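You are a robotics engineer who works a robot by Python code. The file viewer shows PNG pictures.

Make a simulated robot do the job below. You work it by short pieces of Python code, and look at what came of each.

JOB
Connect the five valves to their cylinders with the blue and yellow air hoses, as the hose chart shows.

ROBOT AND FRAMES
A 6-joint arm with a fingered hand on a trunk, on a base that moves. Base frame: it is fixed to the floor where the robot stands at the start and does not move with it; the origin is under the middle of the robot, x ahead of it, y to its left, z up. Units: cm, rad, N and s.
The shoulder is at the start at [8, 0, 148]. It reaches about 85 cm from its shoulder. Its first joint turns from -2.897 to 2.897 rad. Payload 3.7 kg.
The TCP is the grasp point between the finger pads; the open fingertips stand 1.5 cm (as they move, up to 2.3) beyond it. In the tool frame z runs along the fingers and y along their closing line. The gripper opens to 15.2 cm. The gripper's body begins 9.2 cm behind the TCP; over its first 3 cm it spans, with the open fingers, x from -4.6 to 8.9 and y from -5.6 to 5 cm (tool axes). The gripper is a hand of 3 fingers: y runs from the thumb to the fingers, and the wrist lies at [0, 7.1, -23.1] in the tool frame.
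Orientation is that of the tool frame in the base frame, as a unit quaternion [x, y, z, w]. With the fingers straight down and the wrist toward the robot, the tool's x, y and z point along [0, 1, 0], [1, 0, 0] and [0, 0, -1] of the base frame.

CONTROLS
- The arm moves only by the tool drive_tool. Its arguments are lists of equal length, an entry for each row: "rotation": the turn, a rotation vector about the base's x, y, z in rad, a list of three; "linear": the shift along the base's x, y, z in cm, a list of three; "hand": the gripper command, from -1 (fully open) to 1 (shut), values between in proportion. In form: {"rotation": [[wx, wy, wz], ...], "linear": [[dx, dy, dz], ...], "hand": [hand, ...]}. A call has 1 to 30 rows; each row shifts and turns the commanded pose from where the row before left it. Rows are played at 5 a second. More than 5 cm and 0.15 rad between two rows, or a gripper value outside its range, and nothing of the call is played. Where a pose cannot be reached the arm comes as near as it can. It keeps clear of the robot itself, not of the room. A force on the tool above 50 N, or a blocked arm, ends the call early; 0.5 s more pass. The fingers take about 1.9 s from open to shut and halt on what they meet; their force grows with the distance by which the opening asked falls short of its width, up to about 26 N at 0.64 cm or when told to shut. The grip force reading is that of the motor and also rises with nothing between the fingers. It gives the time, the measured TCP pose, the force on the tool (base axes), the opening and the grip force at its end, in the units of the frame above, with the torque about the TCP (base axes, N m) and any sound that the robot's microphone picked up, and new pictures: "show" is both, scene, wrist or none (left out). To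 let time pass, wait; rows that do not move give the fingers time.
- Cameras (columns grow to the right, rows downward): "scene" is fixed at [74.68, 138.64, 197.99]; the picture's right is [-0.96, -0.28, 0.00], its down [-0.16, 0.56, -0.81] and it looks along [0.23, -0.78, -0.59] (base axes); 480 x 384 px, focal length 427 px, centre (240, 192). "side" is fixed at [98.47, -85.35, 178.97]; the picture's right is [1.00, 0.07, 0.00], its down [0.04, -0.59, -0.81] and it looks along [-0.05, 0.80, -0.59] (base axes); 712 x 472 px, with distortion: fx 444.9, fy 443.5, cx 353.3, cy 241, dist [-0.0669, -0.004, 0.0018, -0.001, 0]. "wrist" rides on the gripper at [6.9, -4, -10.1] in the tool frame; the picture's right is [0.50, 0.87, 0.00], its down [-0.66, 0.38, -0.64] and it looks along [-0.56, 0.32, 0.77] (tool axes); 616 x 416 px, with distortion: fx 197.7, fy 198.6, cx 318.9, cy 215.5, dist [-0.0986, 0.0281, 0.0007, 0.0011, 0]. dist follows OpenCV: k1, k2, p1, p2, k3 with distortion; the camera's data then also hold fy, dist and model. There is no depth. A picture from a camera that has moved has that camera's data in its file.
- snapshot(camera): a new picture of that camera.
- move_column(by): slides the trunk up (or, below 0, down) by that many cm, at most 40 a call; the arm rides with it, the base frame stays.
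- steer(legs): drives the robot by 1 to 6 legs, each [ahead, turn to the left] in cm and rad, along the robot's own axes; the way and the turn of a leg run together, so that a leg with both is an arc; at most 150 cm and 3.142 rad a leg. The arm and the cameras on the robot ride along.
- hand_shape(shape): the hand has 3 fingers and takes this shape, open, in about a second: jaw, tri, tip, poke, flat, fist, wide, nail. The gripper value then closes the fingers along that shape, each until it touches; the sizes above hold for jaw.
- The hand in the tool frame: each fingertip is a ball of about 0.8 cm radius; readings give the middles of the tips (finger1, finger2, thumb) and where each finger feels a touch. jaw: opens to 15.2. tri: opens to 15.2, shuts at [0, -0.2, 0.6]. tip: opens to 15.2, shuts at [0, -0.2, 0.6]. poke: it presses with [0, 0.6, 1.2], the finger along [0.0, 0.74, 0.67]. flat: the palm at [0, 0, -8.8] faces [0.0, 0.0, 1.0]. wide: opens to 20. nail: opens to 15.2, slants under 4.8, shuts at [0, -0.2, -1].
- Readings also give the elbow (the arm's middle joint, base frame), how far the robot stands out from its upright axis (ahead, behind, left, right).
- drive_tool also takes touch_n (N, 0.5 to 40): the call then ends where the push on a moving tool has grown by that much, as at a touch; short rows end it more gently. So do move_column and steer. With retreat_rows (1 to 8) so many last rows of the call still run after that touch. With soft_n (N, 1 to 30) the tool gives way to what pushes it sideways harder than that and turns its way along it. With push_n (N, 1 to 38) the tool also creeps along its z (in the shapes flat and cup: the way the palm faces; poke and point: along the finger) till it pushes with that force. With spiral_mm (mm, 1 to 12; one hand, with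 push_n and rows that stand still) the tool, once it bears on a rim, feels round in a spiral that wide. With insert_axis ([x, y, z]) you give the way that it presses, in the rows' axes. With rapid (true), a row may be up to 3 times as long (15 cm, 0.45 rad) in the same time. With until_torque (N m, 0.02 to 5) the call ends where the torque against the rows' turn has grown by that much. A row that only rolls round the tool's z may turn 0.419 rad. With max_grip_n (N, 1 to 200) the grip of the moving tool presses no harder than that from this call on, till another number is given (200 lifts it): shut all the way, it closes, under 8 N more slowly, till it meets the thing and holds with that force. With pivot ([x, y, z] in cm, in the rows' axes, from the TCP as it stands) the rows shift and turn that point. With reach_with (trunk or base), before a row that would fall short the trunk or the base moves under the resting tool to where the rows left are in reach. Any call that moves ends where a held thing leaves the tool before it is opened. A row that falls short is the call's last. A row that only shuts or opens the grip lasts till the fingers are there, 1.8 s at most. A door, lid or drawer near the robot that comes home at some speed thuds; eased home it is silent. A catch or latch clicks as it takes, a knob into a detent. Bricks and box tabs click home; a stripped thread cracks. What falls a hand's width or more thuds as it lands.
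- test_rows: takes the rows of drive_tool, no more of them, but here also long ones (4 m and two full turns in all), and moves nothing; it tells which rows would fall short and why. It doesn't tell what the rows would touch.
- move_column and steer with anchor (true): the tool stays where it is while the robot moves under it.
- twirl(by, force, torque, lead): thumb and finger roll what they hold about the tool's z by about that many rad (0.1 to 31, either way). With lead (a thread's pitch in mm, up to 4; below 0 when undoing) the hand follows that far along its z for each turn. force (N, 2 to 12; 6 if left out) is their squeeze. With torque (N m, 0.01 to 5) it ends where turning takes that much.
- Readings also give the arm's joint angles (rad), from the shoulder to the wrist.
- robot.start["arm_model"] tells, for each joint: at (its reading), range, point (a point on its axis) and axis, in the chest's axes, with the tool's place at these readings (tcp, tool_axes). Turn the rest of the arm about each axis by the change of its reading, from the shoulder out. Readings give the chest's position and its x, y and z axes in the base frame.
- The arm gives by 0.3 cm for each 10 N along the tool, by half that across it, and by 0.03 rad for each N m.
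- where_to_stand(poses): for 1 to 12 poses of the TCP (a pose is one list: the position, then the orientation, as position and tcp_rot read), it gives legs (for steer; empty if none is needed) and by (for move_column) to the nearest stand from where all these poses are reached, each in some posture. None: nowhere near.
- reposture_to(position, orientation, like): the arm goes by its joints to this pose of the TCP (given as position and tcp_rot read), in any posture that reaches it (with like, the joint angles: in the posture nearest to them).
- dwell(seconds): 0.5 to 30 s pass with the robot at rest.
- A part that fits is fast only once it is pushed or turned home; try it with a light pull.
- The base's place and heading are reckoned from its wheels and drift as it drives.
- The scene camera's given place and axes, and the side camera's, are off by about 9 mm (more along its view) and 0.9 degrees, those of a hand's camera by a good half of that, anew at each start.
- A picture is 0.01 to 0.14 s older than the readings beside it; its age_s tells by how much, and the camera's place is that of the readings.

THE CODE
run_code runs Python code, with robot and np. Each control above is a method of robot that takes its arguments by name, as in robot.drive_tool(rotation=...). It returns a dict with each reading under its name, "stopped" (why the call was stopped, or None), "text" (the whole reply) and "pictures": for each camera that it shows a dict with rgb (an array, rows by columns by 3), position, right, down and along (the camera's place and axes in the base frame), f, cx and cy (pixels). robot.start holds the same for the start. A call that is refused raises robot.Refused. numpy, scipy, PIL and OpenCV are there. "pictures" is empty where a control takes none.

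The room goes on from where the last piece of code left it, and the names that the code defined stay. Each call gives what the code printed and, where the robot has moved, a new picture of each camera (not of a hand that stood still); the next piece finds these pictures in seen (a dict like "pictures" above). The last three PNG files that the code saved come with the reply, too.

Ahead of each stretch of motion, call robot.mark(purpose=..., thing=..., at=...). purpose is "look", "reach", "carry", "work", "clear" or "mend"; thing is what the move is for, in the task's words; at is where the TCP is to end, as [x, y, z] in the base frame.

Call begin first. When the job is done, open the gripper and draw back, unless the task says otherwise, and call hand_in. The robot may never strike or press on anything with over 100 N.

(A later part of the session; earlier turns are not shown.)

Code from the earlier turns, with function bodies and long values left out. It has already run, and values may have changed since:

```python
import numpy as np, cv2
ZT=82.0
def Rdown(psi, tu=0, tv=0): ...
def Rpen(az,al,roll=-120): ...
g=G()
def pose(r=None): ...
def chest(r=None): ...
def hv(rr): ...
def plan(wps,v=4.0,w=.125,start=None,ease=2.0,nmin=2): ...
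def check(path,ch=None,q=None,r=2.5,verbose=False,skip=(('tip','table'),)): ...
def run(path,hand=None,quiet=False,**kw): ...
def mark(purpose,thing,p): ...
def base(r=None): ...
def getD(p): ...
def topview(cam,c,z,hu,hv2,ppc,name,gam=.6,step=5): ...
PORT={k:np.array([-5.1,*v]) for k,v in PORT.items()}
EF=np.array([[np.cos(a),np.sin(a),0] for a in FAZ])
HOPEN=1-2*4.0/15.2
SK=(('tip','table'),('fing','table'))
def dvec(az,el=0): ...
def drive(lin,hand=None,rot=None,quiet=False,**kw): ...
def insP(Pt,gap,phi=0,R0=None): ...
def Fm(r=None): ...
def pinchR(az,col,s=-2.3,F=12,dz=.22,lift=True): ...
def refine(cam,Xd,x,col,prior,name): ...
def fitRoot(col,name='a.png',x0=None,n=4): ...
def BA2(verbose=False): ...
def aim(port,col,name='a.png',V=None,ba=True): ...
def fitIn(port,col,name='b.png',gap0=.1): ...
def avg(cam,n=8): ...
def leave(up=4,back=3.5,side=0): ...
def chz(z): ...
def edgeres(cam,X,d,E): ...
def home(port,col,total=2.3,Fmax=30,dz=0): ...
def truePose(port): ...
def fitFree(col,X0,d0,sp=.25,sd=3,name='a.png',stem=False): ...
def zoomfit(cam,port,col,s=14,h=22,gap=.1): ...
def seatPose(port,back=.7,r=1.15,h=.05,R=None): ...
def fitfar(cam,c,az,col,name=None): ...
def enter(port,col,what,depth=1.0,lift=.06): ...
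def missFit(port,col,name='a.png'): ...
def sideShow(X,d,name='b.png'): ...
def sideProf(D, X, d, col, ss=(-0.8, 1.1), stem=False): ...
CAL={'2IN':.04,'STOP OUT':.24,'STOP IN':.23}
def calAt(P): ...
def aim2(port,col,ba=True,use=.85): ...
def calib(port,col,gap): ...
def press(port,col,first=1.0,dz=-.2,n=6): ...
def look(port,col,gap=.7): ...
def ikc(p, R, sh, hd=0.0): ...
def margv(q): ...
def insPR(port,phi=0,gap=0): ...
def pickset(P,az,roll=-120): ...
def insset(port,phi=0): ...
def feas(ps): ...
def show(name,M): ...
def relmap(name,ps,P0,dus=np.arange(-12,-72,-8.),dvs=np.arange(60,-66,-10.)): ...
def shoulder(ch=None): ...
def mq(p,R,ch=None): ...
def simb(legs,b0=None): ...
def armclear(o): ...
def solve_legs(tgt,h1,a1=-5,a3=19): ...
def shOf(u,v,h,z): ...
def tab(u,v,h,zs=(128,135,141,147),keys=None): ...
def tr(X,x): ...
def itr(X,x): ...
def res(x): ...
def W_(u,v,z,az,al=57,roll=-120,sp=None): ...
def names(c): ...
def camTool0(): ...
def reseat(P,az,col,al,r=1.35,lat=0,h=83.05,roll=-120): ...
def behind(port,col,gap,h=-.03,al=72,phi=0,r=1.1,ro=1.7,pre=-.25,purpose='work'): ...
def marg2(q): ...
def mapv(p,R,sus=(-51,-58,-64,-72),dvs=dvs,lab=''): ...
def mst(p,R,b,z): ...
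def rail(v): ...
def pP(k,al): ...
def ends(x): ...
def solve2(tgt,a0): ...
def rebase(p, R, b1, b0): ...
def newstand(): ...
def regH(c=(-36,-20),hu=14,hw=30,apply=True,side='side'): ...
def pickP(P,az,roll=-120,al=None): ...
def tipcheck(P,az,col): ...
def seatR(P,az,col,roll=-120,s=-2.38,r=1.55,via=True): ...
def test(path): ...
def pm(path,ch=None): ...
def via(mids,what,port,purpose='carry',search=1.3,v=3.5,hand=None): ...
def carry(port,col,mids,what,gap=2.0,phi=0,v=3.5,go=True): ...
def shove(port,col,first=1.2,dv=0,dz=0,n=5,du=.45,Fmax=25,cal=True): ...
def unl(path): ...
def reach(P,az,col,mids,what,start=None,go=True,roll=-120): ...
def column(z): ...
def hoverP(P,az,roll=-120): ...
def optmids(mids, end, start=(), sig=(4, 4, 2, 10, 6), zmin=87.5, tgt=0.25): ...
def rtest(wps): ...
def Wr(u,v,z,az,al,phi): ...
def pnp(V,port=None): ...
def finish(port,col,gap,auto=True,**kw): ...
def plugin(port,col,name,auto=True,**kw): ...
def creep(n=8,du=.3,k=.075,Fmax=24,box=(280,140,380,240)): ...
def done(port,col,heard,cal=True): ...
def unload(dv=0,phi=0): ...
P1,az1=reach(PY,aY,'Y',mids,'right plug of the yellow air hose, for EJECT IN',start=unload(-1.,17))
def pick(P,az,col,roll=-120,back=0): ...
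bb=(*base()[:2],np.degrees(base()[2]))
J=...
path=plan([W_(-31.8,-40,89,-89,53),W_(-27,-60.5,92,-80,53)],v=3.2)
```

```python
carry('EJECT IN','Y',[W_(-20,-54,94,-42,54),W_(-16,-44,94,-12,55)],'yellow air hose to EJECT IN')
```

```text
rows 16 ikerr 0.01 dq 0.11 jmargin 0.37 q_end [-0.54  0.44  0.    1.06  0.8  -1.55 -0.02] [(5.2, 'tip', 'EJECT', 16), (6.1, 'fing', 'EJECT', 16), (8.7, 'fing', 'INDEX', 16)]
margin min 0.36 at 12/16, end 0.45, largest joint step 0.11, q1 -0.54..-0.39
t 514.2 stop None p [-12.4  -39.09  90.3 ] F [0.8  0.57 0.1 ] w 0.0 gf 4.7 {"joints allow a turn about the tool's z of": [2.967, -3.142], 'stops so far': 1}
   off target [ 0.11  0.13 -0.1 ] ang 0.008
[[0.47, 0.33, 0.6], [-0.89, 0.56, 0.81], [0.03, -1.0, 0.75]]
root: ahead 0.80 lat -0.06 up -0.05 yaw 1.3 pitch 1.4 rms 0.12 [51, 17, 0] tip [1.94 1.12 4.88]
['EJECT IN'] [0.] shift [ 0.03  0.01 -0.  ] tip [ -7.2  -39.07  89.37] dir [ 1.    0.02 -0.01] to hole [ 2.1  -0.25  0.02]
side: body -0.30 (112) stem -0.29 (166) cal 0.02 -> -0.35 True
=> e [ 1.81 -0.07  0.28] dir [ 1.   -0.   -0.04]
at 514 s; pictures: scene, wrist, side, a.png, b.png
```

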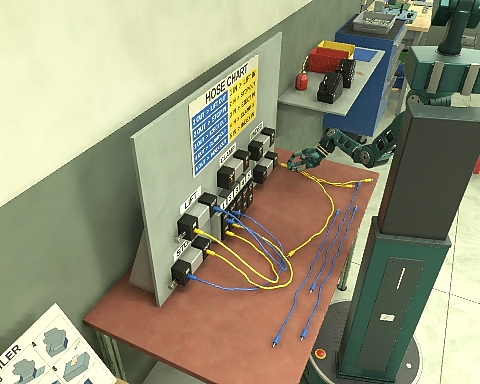

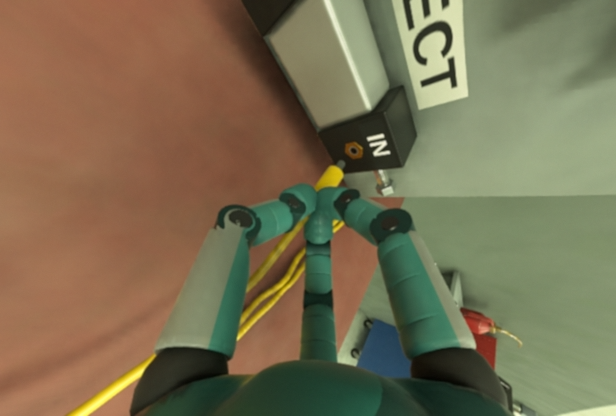

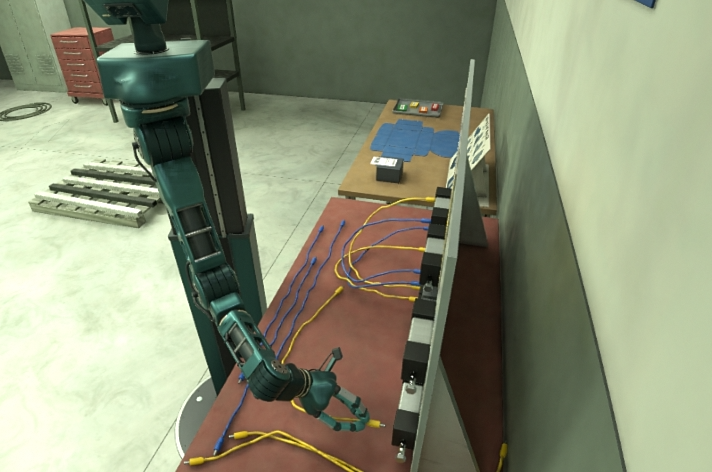

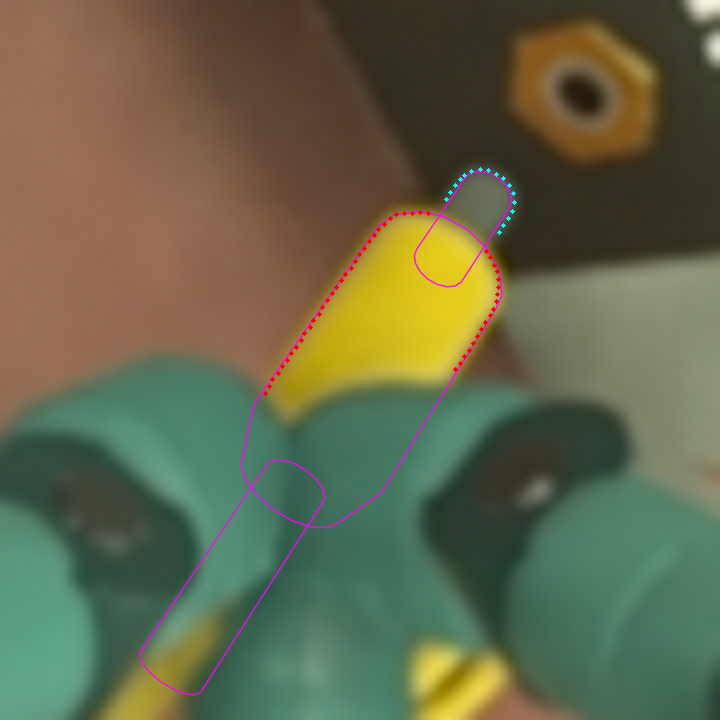

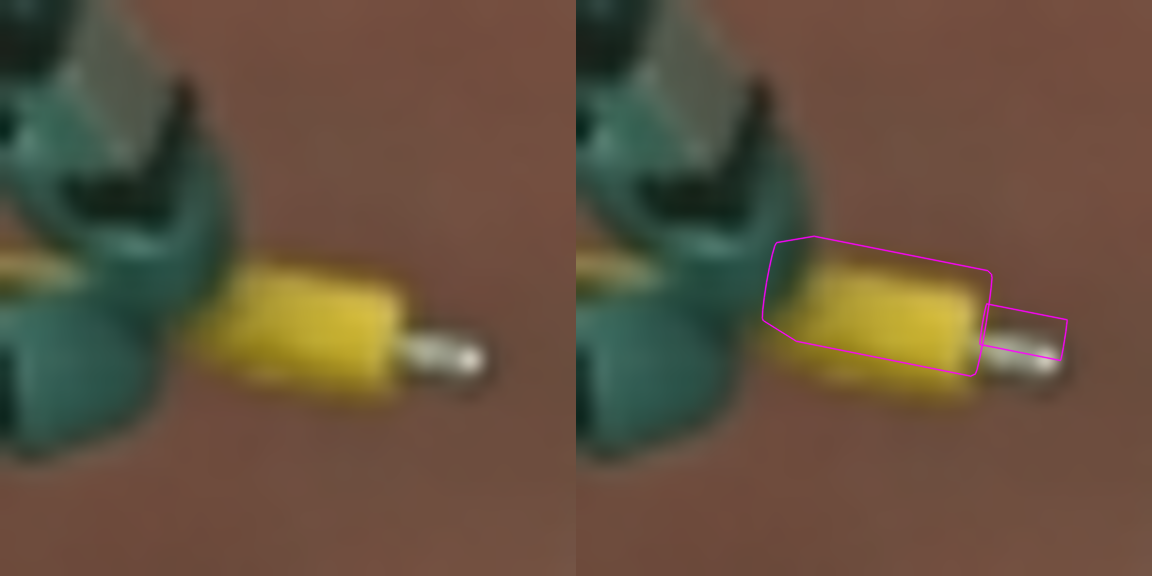

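```python
g.e=np.array([1.95,-.15,.16]);g.dd=np.array([1,.008,-.025])
def shove(port,col,first=1.2,dv=0,dz=0,n=6,du=.4,Fmax=27,cal=True):
    r=drive([[first/3,dv,dz]]+[[first/3,0,.03]]*2+[[0,0,0]]*2,quiet=True);F=Fm();heard=r.get('heard')
    print(pose()[0],F.round(1),r['finger_force'],r['fingertips'],[a is not None for a in r.get('touch') or []],heard,r['stopped'])
    if not heard and not r['stopped']: heard=creep(n,du=du,Fmax=Fmax)
    return done(port,col,heard,cal)
if plugin('EJECT IN','Y','yellow air hose'):
    o,s_=calib('EJECT IN','Y',.05);CAL['EJECT IN']=o
```

```text
entered F [-4.1  0.4  0.2] None [[0.47, 0.33, 0.6], [-0.89, 0.56, 0.81], [0.03, -1.0, 0.75]]
front gap 0.68 [-0.04  0.03] [0.1 0.4] 0
step [-0.33 -0.09 -0.44] turn [-0.  -0.3  0. ] (0.42, array([-0.52,  0.49,  0.  ,  0.72,  1.05, -1.3 , -0.45]))
[(1.7, 'tip', 'EJECT'), (3.1, 'fing', 'EJECT'), (7.0, 'tip', 'panel')]
[-4.72 -0.09  0.69] [0.2 0.4 0.1] 10.1 [[0.3, 0.25, 0.28], [-0.87, 0.55, 0.56], [-0.01, -0.99, 0.47]]
free fit [-0.   -0.03  0.06] [0. 0.]
tips rel. rear [[-0.91, -0.0, 0.86], [-0.9, -0.85, -0.04], [-1.0, 0.91, -0.05]] dir [ 1. -0.  0.] rear-port [-3.68 -0.03  0.06] side -0.22 (106) cal 0.02
[ -9.49 -39.46  89.93] [-12.3   0.2   0.4] 9.2 [[0.31, 0.25, 0.21], [-0.87, 0.55, 0.56], [-0.01, -0.99, 0.47]] [True, False, False] None None
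[ -9.12 -39.4   90.12] [-13.2   0.5   0.5] 8.0 [[0.31, 0.25, 0.21], [-0.87, 0.55, 0.56], [-0.01, -0.99, 0.47]] [True, False, False] snap None
front gap 0.11 [-0.05  0.05] [-0.7  0.7] 0
side offset in hole -0.17 (100), predicted 0.02
LATCHED EJECT IN 9 ['1IN', '1OUT', '2IN', '2OUT', 'EJECT IN', 'LIFT IN', 'LIFT OUT', 'STOP IN', 'STOP OUT']
side offset in hole -0.17 (101), predicted -0.15
at 522 s; pictures: scene, wrist, side, a.png, c.png, b.png
```

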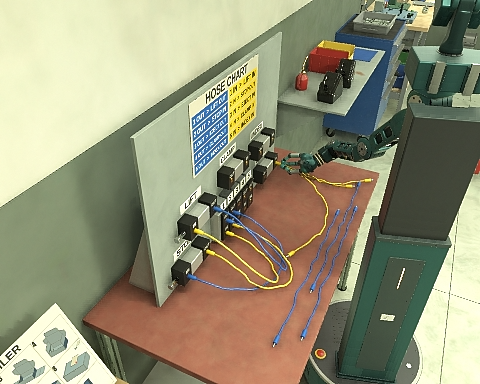

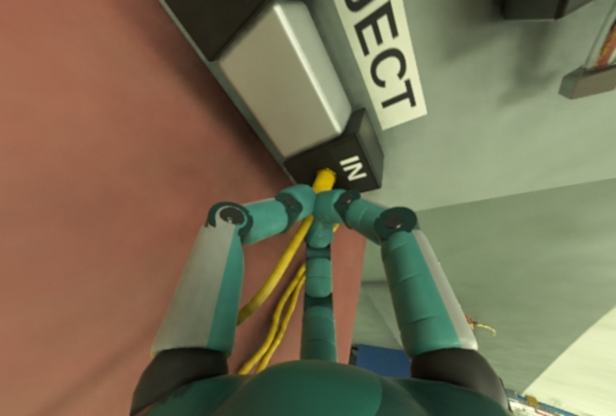

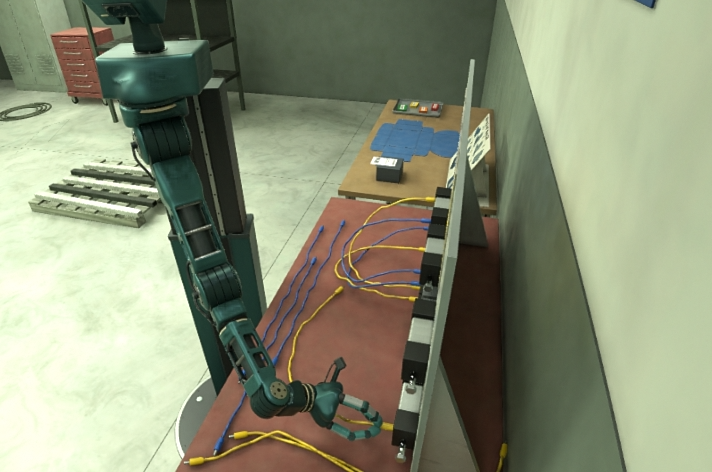

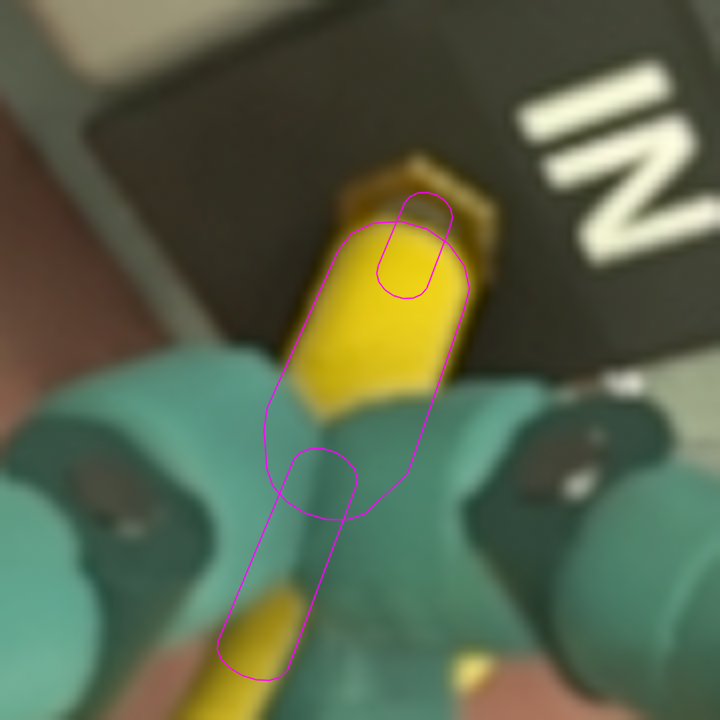

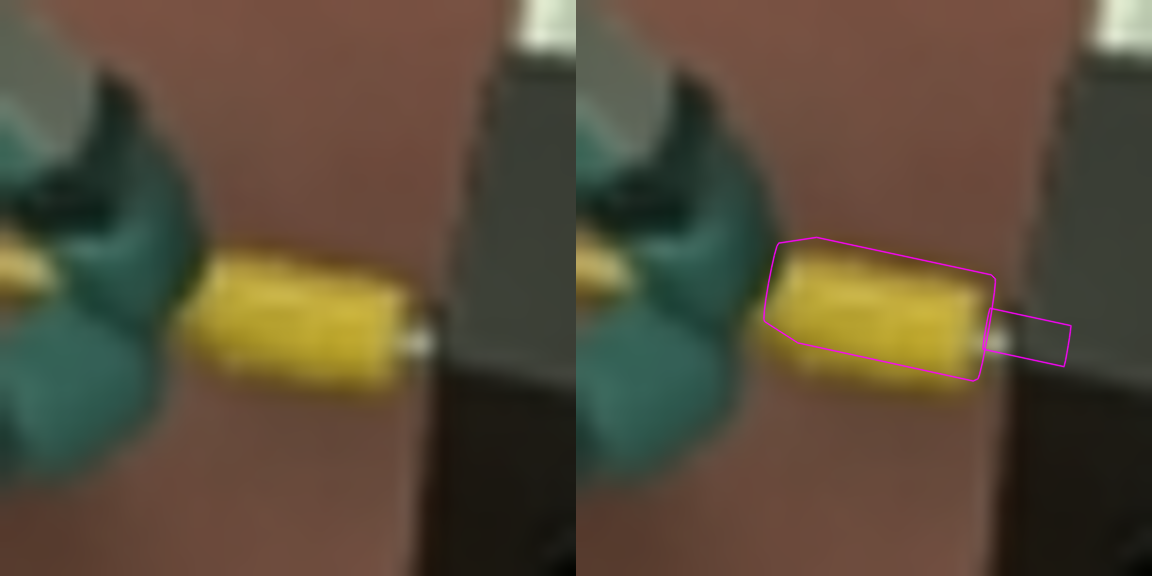

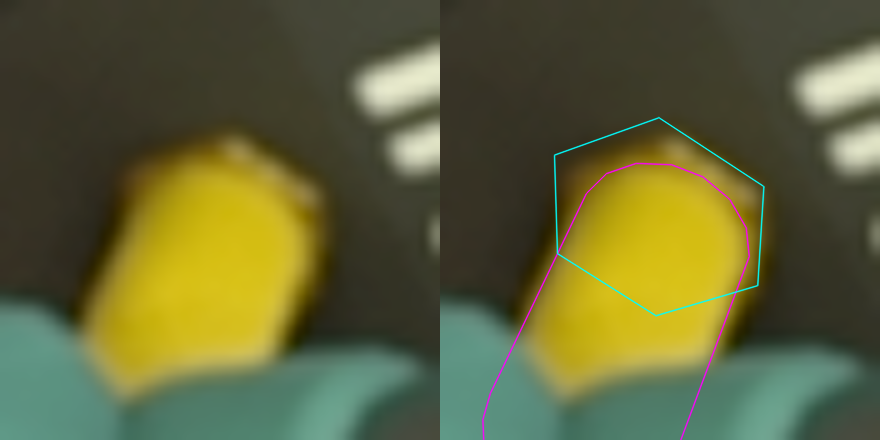

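```python
D=getD(avg('side',12));topview(D,[-28,-5],82.5,22,35,16,'a.png')
PY,aY=fitfar(D,[-30.7,8],70,'Y')
for z in (141,143,145): print(z,mst(*pickP(PY,aY),bb,z),mst(*hoverP(PY,aY),bb,z))
```

```text
far fit [-30.88   7.69] az 69
141 0.23 0.07
143 0.29 0.13
145 0.36 0.19
at 522 s; pictures: a.png
```

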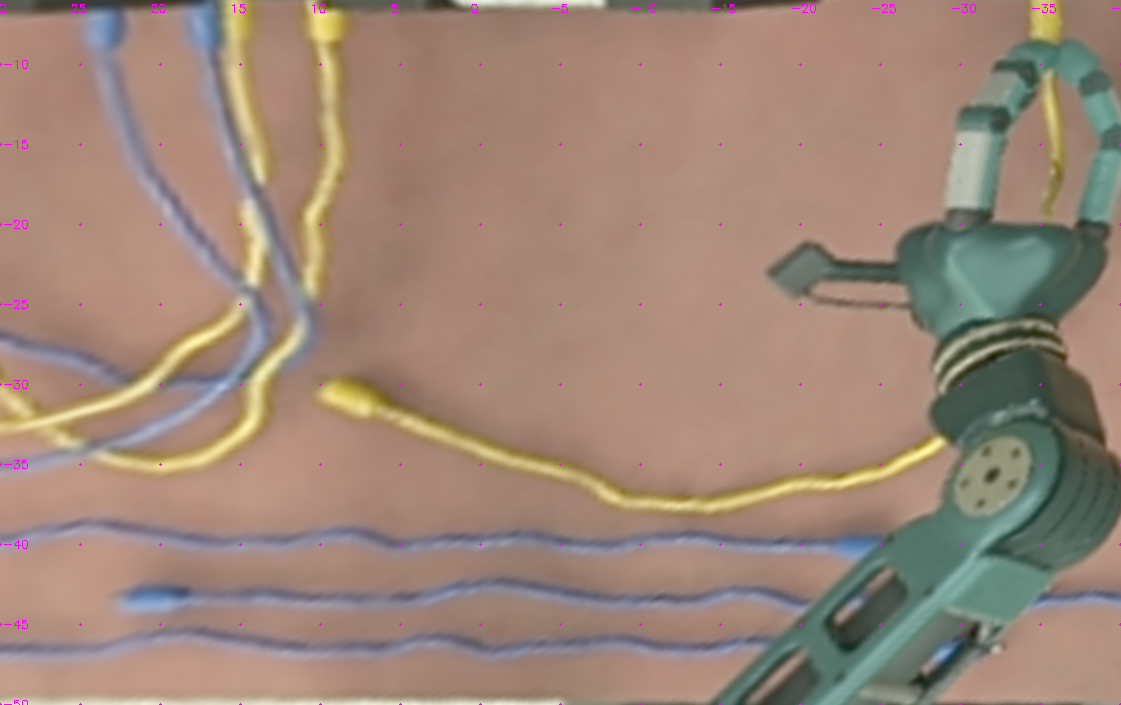

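```python
def release(port,dzc=0):
    d=max(0,-Fm()[0]-1)/15.;mark('clear','air hose in '+port,pose()[0]+[-1.2,0,dzc]);drive([[-d*.6-.2,0,0],[-d*.4-.5,0,.1],[-.6,0,.3]],hand=hv(1.7),max_grip_n=12,quiet=True)
    if dzc: column(chest()[0][2]+dzc)
release('EJECT IN',3.5)
g.hb=3.4;g.hz=.6
mids=[W_(-16,-30,94,8,60),W_(-26,-9,89,42,53)]
P1,az1=reach(PY,aY,'Y',mids,'left plug of the yellow air hose, for valve 3 IN',start=[])
```

```text
chest [-64.5  -9.  144.5] [-10.39 -39.28  93.99] None
rows 17 ikerr 0.01 dq 0.20 jmargin 0.21 q_end [-1.35  0.01  0.    1.43  0.68 -1.8  -0.31] [(3.5, 'tip', 'EJECT', 0), (5.6, 'fing', 'EJECT', 0), (6.4, 'fing', 'INDEX', 0)]
margin min 0.20 at 17/17, end 0.20, largest joint step 0.20, q1 -1.35..-0.52
pick margin 0.35 [-1.43  0.08  0.    1.24  0.69 -1.65 -0.33] [(4.9, 'palm', 'table'), (9.9, 'flange', 'table')]
t 528.2 stop None p [-32.97   2.94  86.69] F [1.02 0.   0.5 ] w 1.62 gf 0.0 {"joints allow a turn about the tool's z of": [3.316, -2.443], 'stops so far': 1}
   off target [-0.26 -0.07  0.05] ang 0.007
fit3 [-30.71   7.46  82.7 ] az 66.9 rms 0.14 [73, 13, 7]
at 528 s; pictures: scene, wrist, side, a.png
```

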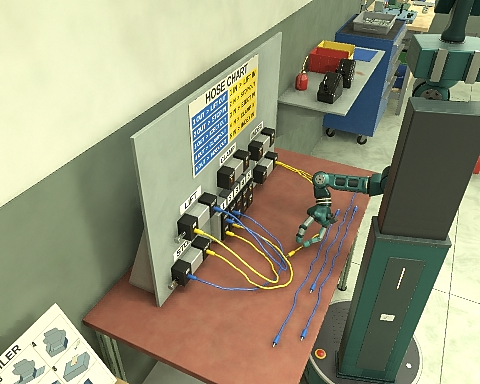

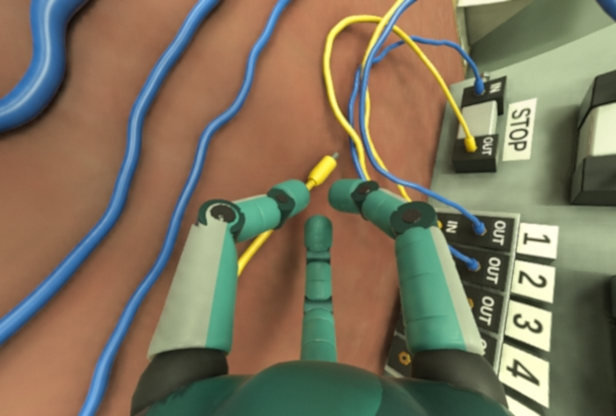

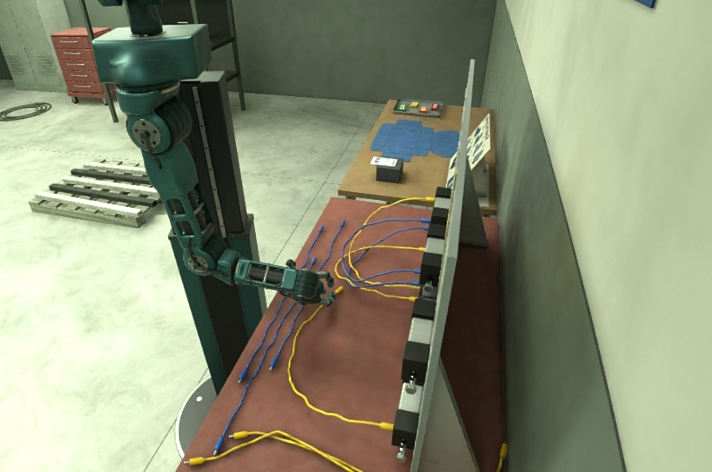

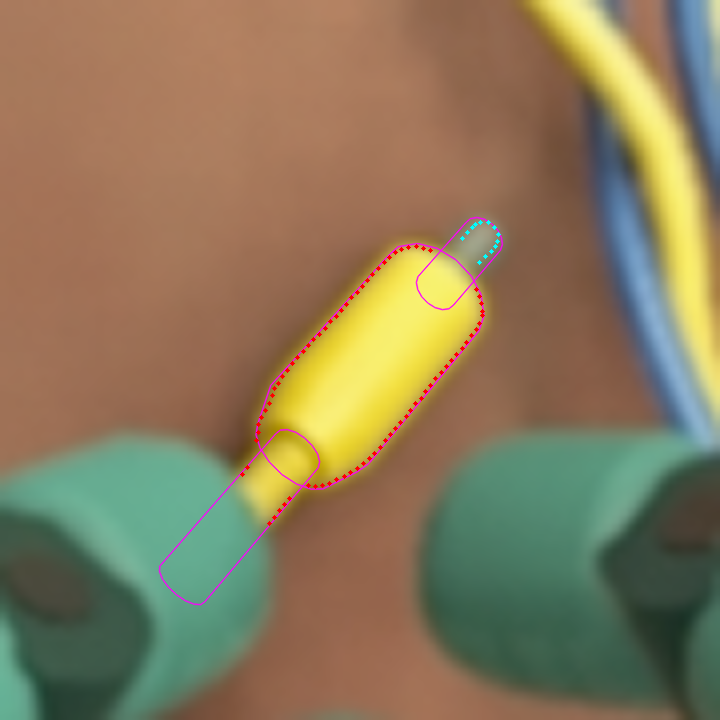

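```python
okp=pick(P1,az1,'Y')
if okp and g.rms<.5:
    mids=[W_(-29,2.5,88.5,48,53),W_(-21,-.5,90,14,54)]
    carry('3IN','Y',mids,'yellow air hose to valve 3 IN')
```

```text
rows 6 ikerr 0.01 dq 0.05 jmargin 0.22 q_end [-1.43  0.06  0.    1.26  0.7  -1.64 -0.31] [(5.0, 'palm', 'table', 6), (10.1, 'flange', 'table', 6), (10.2, 'cam', 'table', 6)]
   r [1.56 1.59 1.57] z [0.57 0.57 0.59] touch [None, None, [-0.48, -1.74, 1.43]]
fit3 [-30.62   7.43  82.7 ] az 66.6 rms 0.15 [55, 18, 11]
pinch s -2.57 lat 0.10 h [82.94 82.97]
t 532.0 stop None p [-31.23   5.43  83.98] F [-0.35 -0.28  3.7 ] w 0.0 gf 4.7 {'mean force': [-0.44, -0.92, 4.86], 'touch': [[0.32, 0.19, 1.32], None, None], "joints allow a turn about the tool's z of": [4.189, -3.665], 'stops so far': 1}
[[0.48, 0.29, 0.75], [-0.85, 0.47, 0.91], [-0.05, -1.0, 0.88]] [83.97 83.03 83.01]
t 533.0 stop None p [-31.37   5.45  84.69] F [-0.16  0.27  0.3 ] w 0.0 gf 4.6 {"joints allow a turn about the tool's z of": [3.316, -2.618], 'stops so far': 1}
[[0.49, 0.28, 0.62], [-0.8, 0.46, 0.84], [-0.05, -1.0, 0.88]]
root: ahead 0.86 lat -0.08 up -0.17 yaw 1.1 pitch 2.3 rms 0.14 [50, 17, 0] tip [1.93 1.08 5.03]
(array([0.59, 0.37, 2.9 ]), array([0.51, 0.27, 0.82])) 0.1375960145037888
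rows 14 ikerr 0.01 dq 0.13 jmargin 0.33 q_end [-1.59  0.17  0.    1.22  0.57 -0.78  0.81] [(5.2, 'tip', 'valves', 14), (5.7, 'palm', 'table', 0), (6.0, 'fing', 'valves', 14)]
margin min 0.33 at 1/14, end 0.61, largest joint step 0.13, q1 -1.60..-1.37
t 536.2 stop None p [-12.59  -0.    87.21] F [ 0.06 -0.29 -0.5 ] w 0.0 gf 6.0 {"joints allow a turn about the tool's z of": [0.698, -4.712], 'stops so far': 1}
   off target [-0.07 -0.18 -0.01] ang 0.004
[[0.42, 0.24, 0.59], [-0.8, 0.46, 0.84], [-0.05, -1.0, 0.88]]
root: ahead 0.88 lat -0.07 up -0.07 yaw 2.4 pitch 0.9 rms 0.18 [54, 16, 0] tip [1.97 1.   5.05]
['3IN', '3OUT', '4IN', '4OUT', '5OUT'] [0.  0.2 0.  0.1 0.1] shift [ 0.06 -0.01  0.03] tip [-7.26  0.15 86.06] dir [ 1.    0.02 -0.03] to hole [ 2.16 -0.05  0.05]
side: body -0.14 (100) stem -0.12 (74) cal 0.01 -> -0.16 True
=> e [2.04 0.03 0.16] dir [ 1.    0.01 -0.04]
at 536 s; pictures: scene, wrist, side, a.png, b.png
```

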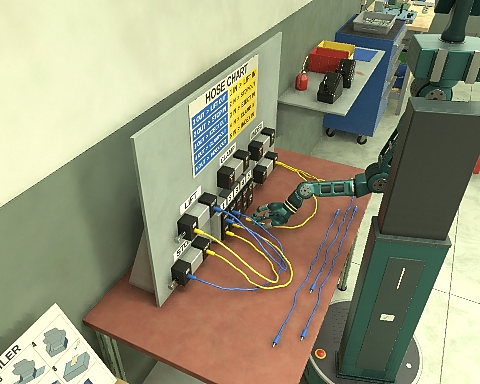

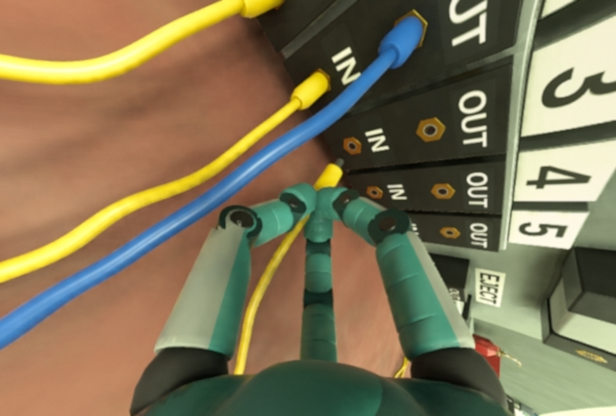

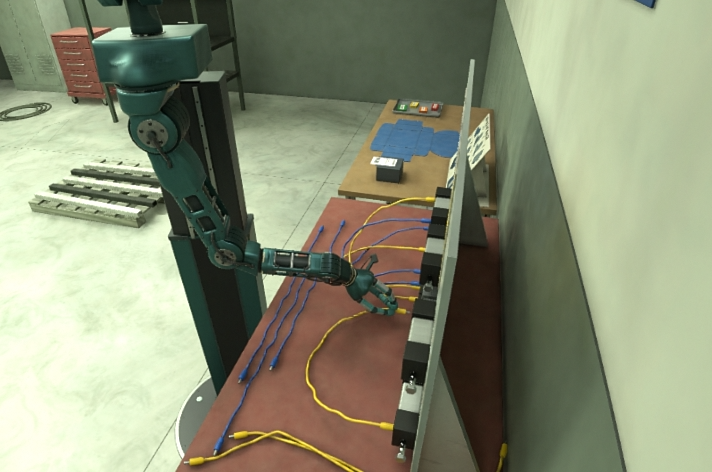

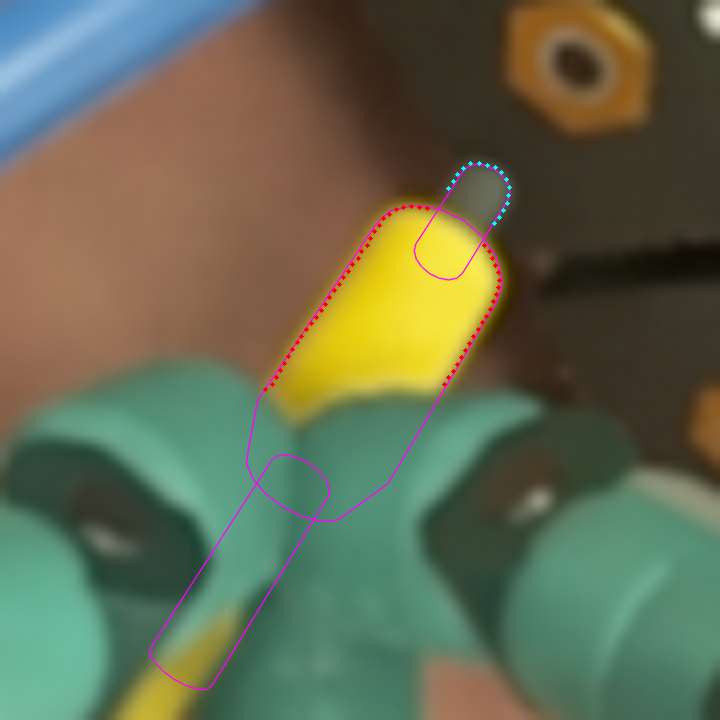

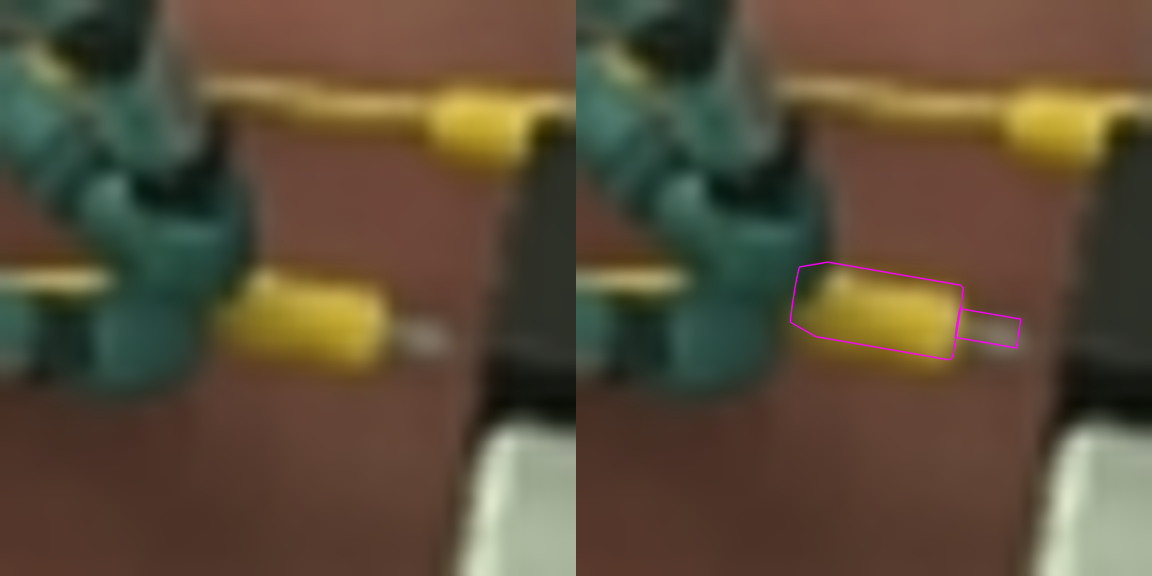

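```python
plugin('3IN','Y','yellow air hose',al=70)
```

```text
entered F [-4.3  0.3 -0.5] None [[0.42, 0.24, 0.59], [-0.8, 0.46, 0.84], [-0.05, -1.0, 0.88]]
front gap 0.65 [ 0.02 -0.01] [-0.1  0.4] 3
step [-0.26 -0.24 -0.46] turn [-0.   -0.25  0.04] (0.26, array([-1.59,  0.22,  0.  ,  0.94,  1.01, -0.41,  0.18]))
[(1.5, 'tip', 'valves'), (2.9, 'fing', 'valves'), (4.6, 'palm', 'table')]
[-4.92  0.03  0.77] [ 0.4  0.4 -0.2] 10.8 [[0.31, 0.23, 0.18], [-0.88, 0.41, 0.51], [0.0, -1.16, 0.47]]
free fit [ 0.   -0.09  0.14] [ 1.5 -0.1]
tips rel. rear [[-0.97, -0.0, 0.96], [-0.97, -0.75, -0.04], [-1.03, 1.05, -0.04]] dir [ 1.    0.03 -0.  ] rear-port [-3.64 -0.13  0.14] side 0.01 (93) cal 0.01
[-9.55  0.05 86.66] [-12.7   0.6   1. ] 4.2 [[0.32, 0.13, 0.28], [-0.84, 0.45, 0.56], [0.0, -1.16, 0.47]] [True, False, False] None None
[-9.07 -0.12 86.72] [-12.3   1.    0.7] 7.5 [[0.31, 0.17, 0.21], [-0.81, 0.53, 0.37], [0.0, -1.16, 0.47]] [True, False, False] snap None
front gap 0.08 [-0.02  0.03] [-0.4  0.4] 3
side offset in hole -0.03 (51), predicted 0.01
LATCHED 3IN 10 ['1IN', '1OUT', '2IN', '2OUT', '3IN', 'EJECT IN', 'LIFT IN', 'LIFT OUT', 'STOP IN', 'STOP OUT']
at 545 s; pictures: scene, wrist, side, a.png, c.png, b.png
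```

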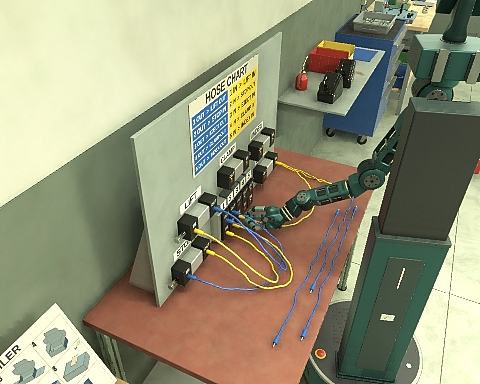

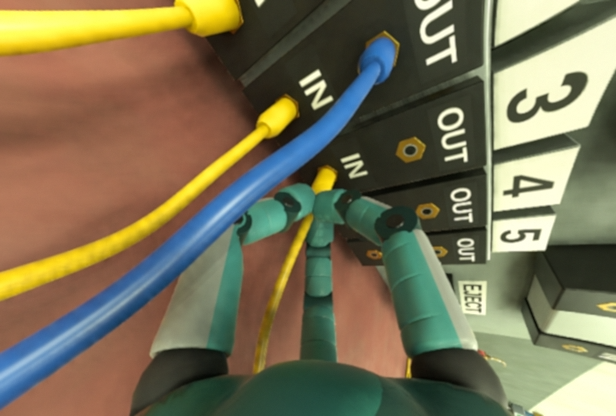

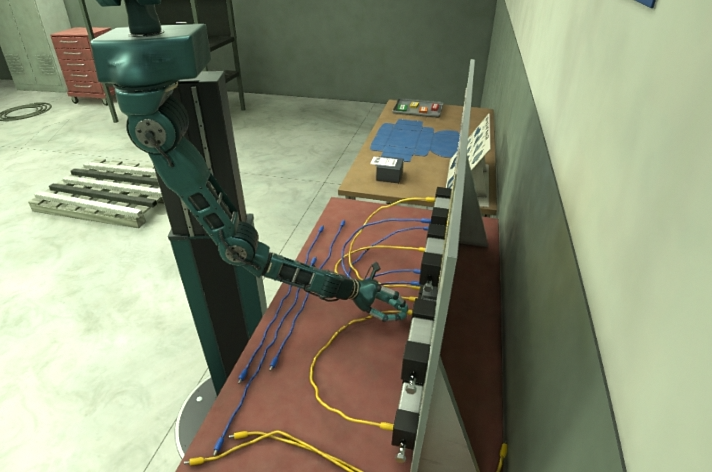

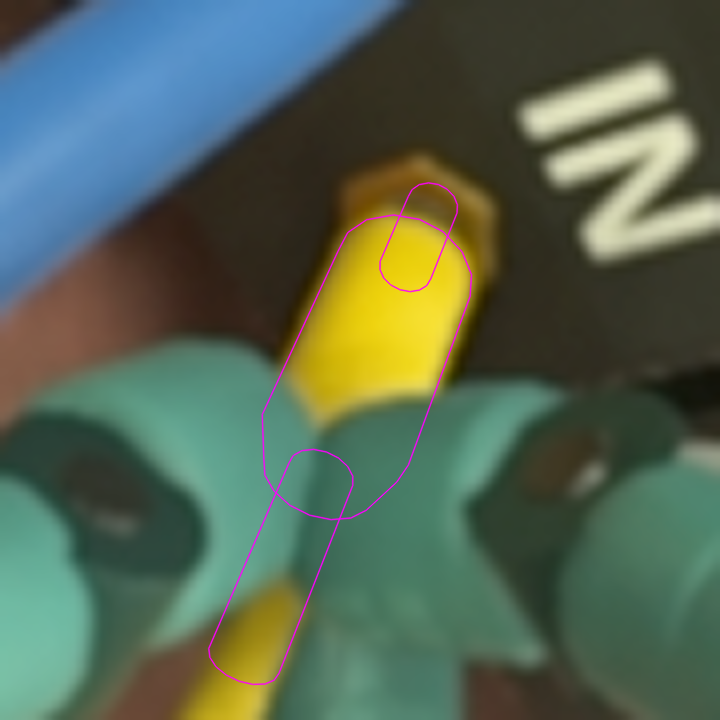

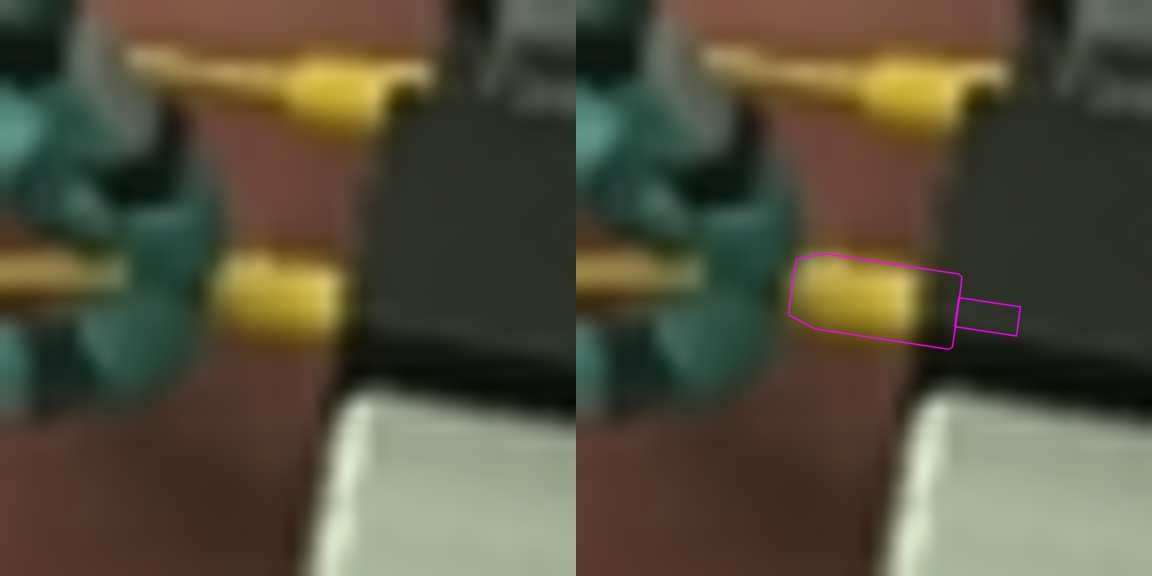

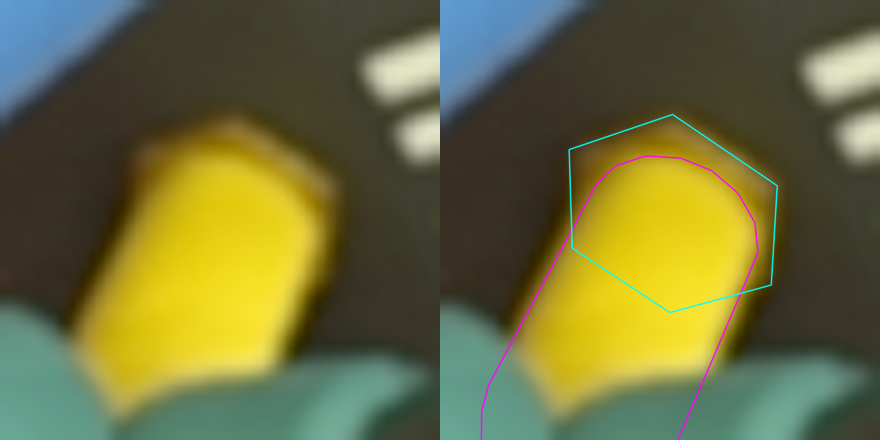

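```python
print(HOPEN,EF,ZT,g.shape,Rdown(0).round(2),Rpen(0,0,0).round(2),Rpen(0,0,-120).round(2),[ (r_,round(hv(r_),3)) for r_ in (1,1.6,2.5)])
D=getD(avg('side',16));topview(D,[-28,-22],82.4,25,40,16,'a.png')
```

```text
0.4736842105263158 [[ 0.87  0.5   0.  ]
 [-0.87  0.5   0.  ]
 [ 0.   -1.    0.  ]] 82.0 jaw [[ 0.  1.  0.]
 [ 1.  0.  0.]
 [ 0.  0. -1.]] [[ 0. -1.  0.]
 [-1.  0.  0.]
 [ 0.  0. -1.]] [[ 0.87  0.5   0.  ]
 [ 0.5  -0.87  0.  ]
 [ 0.    0.   -1.  ]] [(1, 0.947), (1.6, 0.789), (2.5, 0.553)]
at 545 s; pictures: a.png
```

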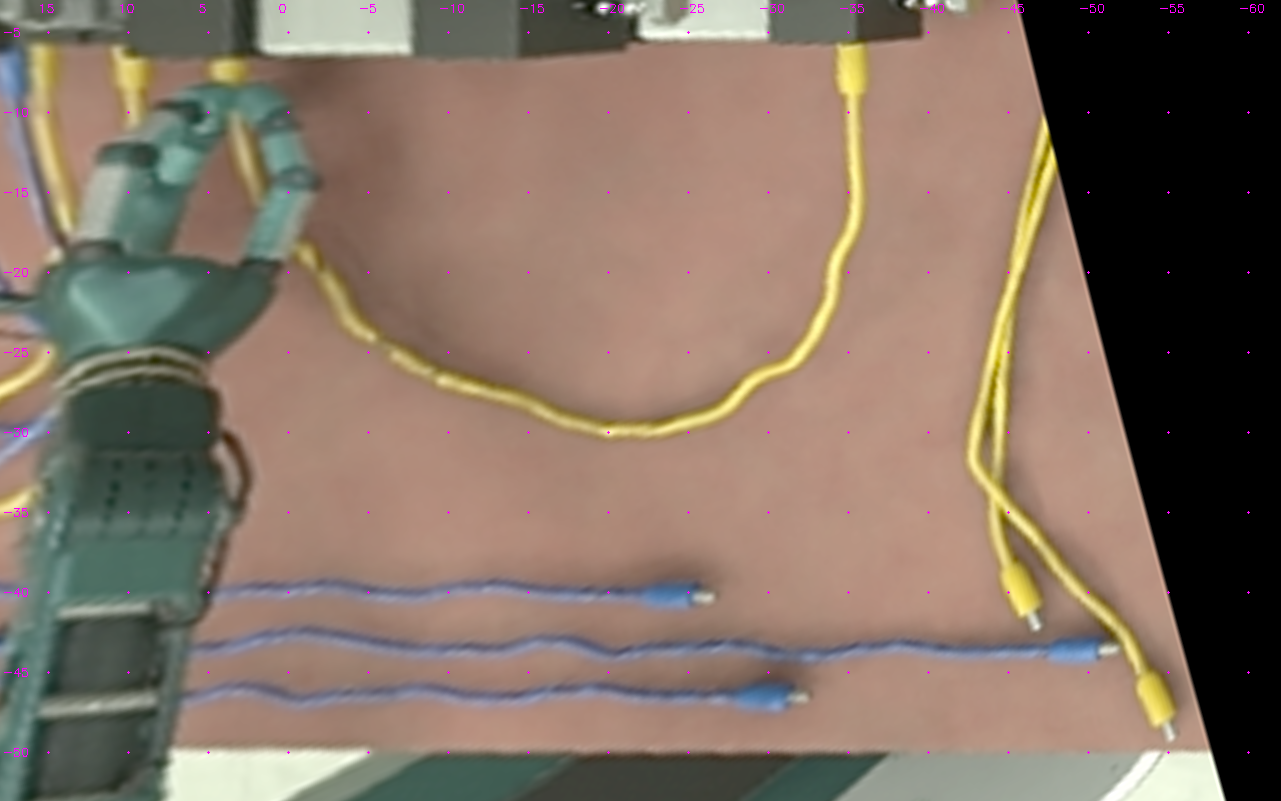

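```python
P5,a5=fitfar(D,[-46.7,-54.2],-160,'Y');P4,a4=fitfar(D,[-39.6,-45.7],-157,'Y');g.al=50;g.hb=3.4
J={'Y5A':pickP(P5,a5),'Y4A':pickP(P4,a4),'B2L':pickP([-43.3,20],90),'B2R':pickP([-43,-40],-95),'3O':pP('3OUT',72),'EO':pP('EJECT OUT',53),'II':pP('INDEX IN',53),'IO':pP('INDEX OUT',53),'CI':pP('CLAMP IN',53),'CO':pP('CLAMP OUT',53),'5I':pP('5IN',71),'4I':pP('4IN',71),'5O':pP('5OUT',53),'L8':pickP([-36,8],80),'B3R':pickP([-40,-24.3],-90),'B1R':pickP([-46.4,-30],-90),'B3L':pickP([-38,30],90),'B1L':pickP([-46.4,39.4],90)}
def best(a,b):
    m=[mst(*a[:2],b,z) for z in ZS2];i=int(np.argmax(m));return '%.2f/%d'%(m[i],ZS2[i])
ZS2=[124,128,132,136,140,144,147.5]
for b in [bb,(-67,-1,-70),(-69,6,-70),(-72,13,-70),(-76,2,-60)]:
    print(np.round(b,1),shOf(*b,0)[:2].round(1));print('  ',{k:best(a,b) for k,a in J.items()})
```

```text
far fit [-46.46 -54.24] az -155
far fit [-39.63 -45.82] az -158
[-64.4  -8.9 -72.6] [-62.1 -16.5]
   {'Y5A': '0.27/124', 'Y4A': '0.09/124', 'B2L': '0.32/144', 'B2R': '0.54/140', '3O': '0.64/128', 'EO': '0.68/147', 'II': '0.26/147', 'IO': '0.38/147', 'CI': '0.49/147', 'CO': '0.52/144', '5I': '0.85/132', '4I': '0.79/128', '5O': '0.89/147', 'L8': '0.33/147', 'B3R': '0.17/128', 'B1R': '0.13/128', 'B3L': '0.20/136', 'B1L': '-0.09/124'}
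[-67  -1 -70] [-64.3  -8.5]
   {'Y5A': '0.27/124', 'Y4A': '0.11/124', 'B2L': '0.33/147', 'B2R': '0.64/140', '3O': '0.82/136', 'EO': '0.52/140', 'II': '0.30/147', 'IO': '0.34/147', 'CI': '0.41/147', 'CO': '0.57/147', '5I': '0.90/136', '4I': '0.89/132', '5O': '0.79/147', 'L8': '0.22/147', 'B3R': '0.36/132', 'B1R': '0.57/140', 'B3L': '0.41/144', 'B1L': '0.11/128'}
[-69   6 -70] [-66.3  -1.5]
   {'Y5A': '0.23/124', 'Y4A': '0.08/124', 'B2L': '0.21/147', 'B2R': '0.80/136', '3O': '0.91/136', 'EO': '0.47/136', 'II': '0.34/144', 'IO': '0.34/147', 'CI': '0.36/147', 'CO': '0.51/147', '5I': '0.84/136', '4I': '0.90/136', '5O': '0.65/144', 'L8': '0.20/147', 'B3R': '0.58/136', 'B1R': '0.61/140', 'B3L': '0.39/147', 'B1L': '0.28/140'}
[-72  13 -70] [-69.3   5.5]
   {'Y5A': '-0.24/124', 'Y4A': '-0.22/124', 'B2L': '0.16/147', 'B2R': '0.91/132', '3O': '0.87/140', 'EO': '0.23/124', 'II': '-0.18/124', 'IO': '0.37/144', 'CI': '0.37/147', 'CO': '0.47/147', '5I': '0.69/132', '4I': '0.79/132', '5O': '0.57/140', 'L8': '0.09/144', 'B3R': '0.76/136', 'B1R': '0.71/136', 'B3L': '0.29/147', 'B1L': '0.44/147'}
[-76   2 -60] [-72.   -4.9]
   {'Y5A': '0.13/124', 'Y4A': '-0.05/124', 'B2L': '0.33/147', 'B2R': '0.80/136', '3O': '0.92/132', 'EO': '0.42/128', 'II': '0.32/136', 'IO': '0.51/147', 'CI': '0.50/147', 'CO': '0.65/147', '5I': '0.81/128', '4I': '0.89/128', '5O': '0.69/140', 'L8': '0.17/144', 'B3R': '0.49/132', 'B1R': '0.64/140', 'B3L': '0.27/140', 'B1L': '0.39/140'}
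at 545 s; pictures: none, as the robot has not moved
```

```python
PB,aB=fitfar(D,[-43.3,20],90,'B');g.al=49
mids=[W_(-18,-2,94,5,58),W_(-33,4,92,50,52)]
P1,az1=reach(PB,aB,'B',mids,'left plug of the blue air hose, for valve 3 OUT',start=unload(-.8))
```

```text
far fit [-43.34  19.75] az 90
rows 20 ikerr 0.01 dq 0.30 jmargin 0.22 q_end [-1.85  0.02  0.    1.46  0.68 -1.77 -0.17] [(1.8, 'tip', 'valves', 0), (3.2, 'fing', 'valves', 0), (4.4, 'palm', 'table', 0)]
margin min 0.22 at 17/20, end 0.23, largest joint step 0.30, q1 -1.85..-1.42
pick margin 0.37 [-1.91  0.09  0.    1.26  0.68 -1.63 -0.2 ] [(5.3, 'palm', 'table'), (10.4, 'cam', 'table')]
t 549.5 stop None p [-43.15  14.99  87.01] F [ 0.47 -0.82  0.9 ] w 1.45 gf 0.0 {"joints allow a turn about the tool's z of": [3.142, -2.793], 'stops so far': 1}
   off target [0.94 0.1  0.24] ang 0.013
fit3 [-43.    19.78  82.7 ] az 89.5 rms 0.13 [75, 14, 0]
at 550 s; pictures: scene, wrist, side, a.png
```

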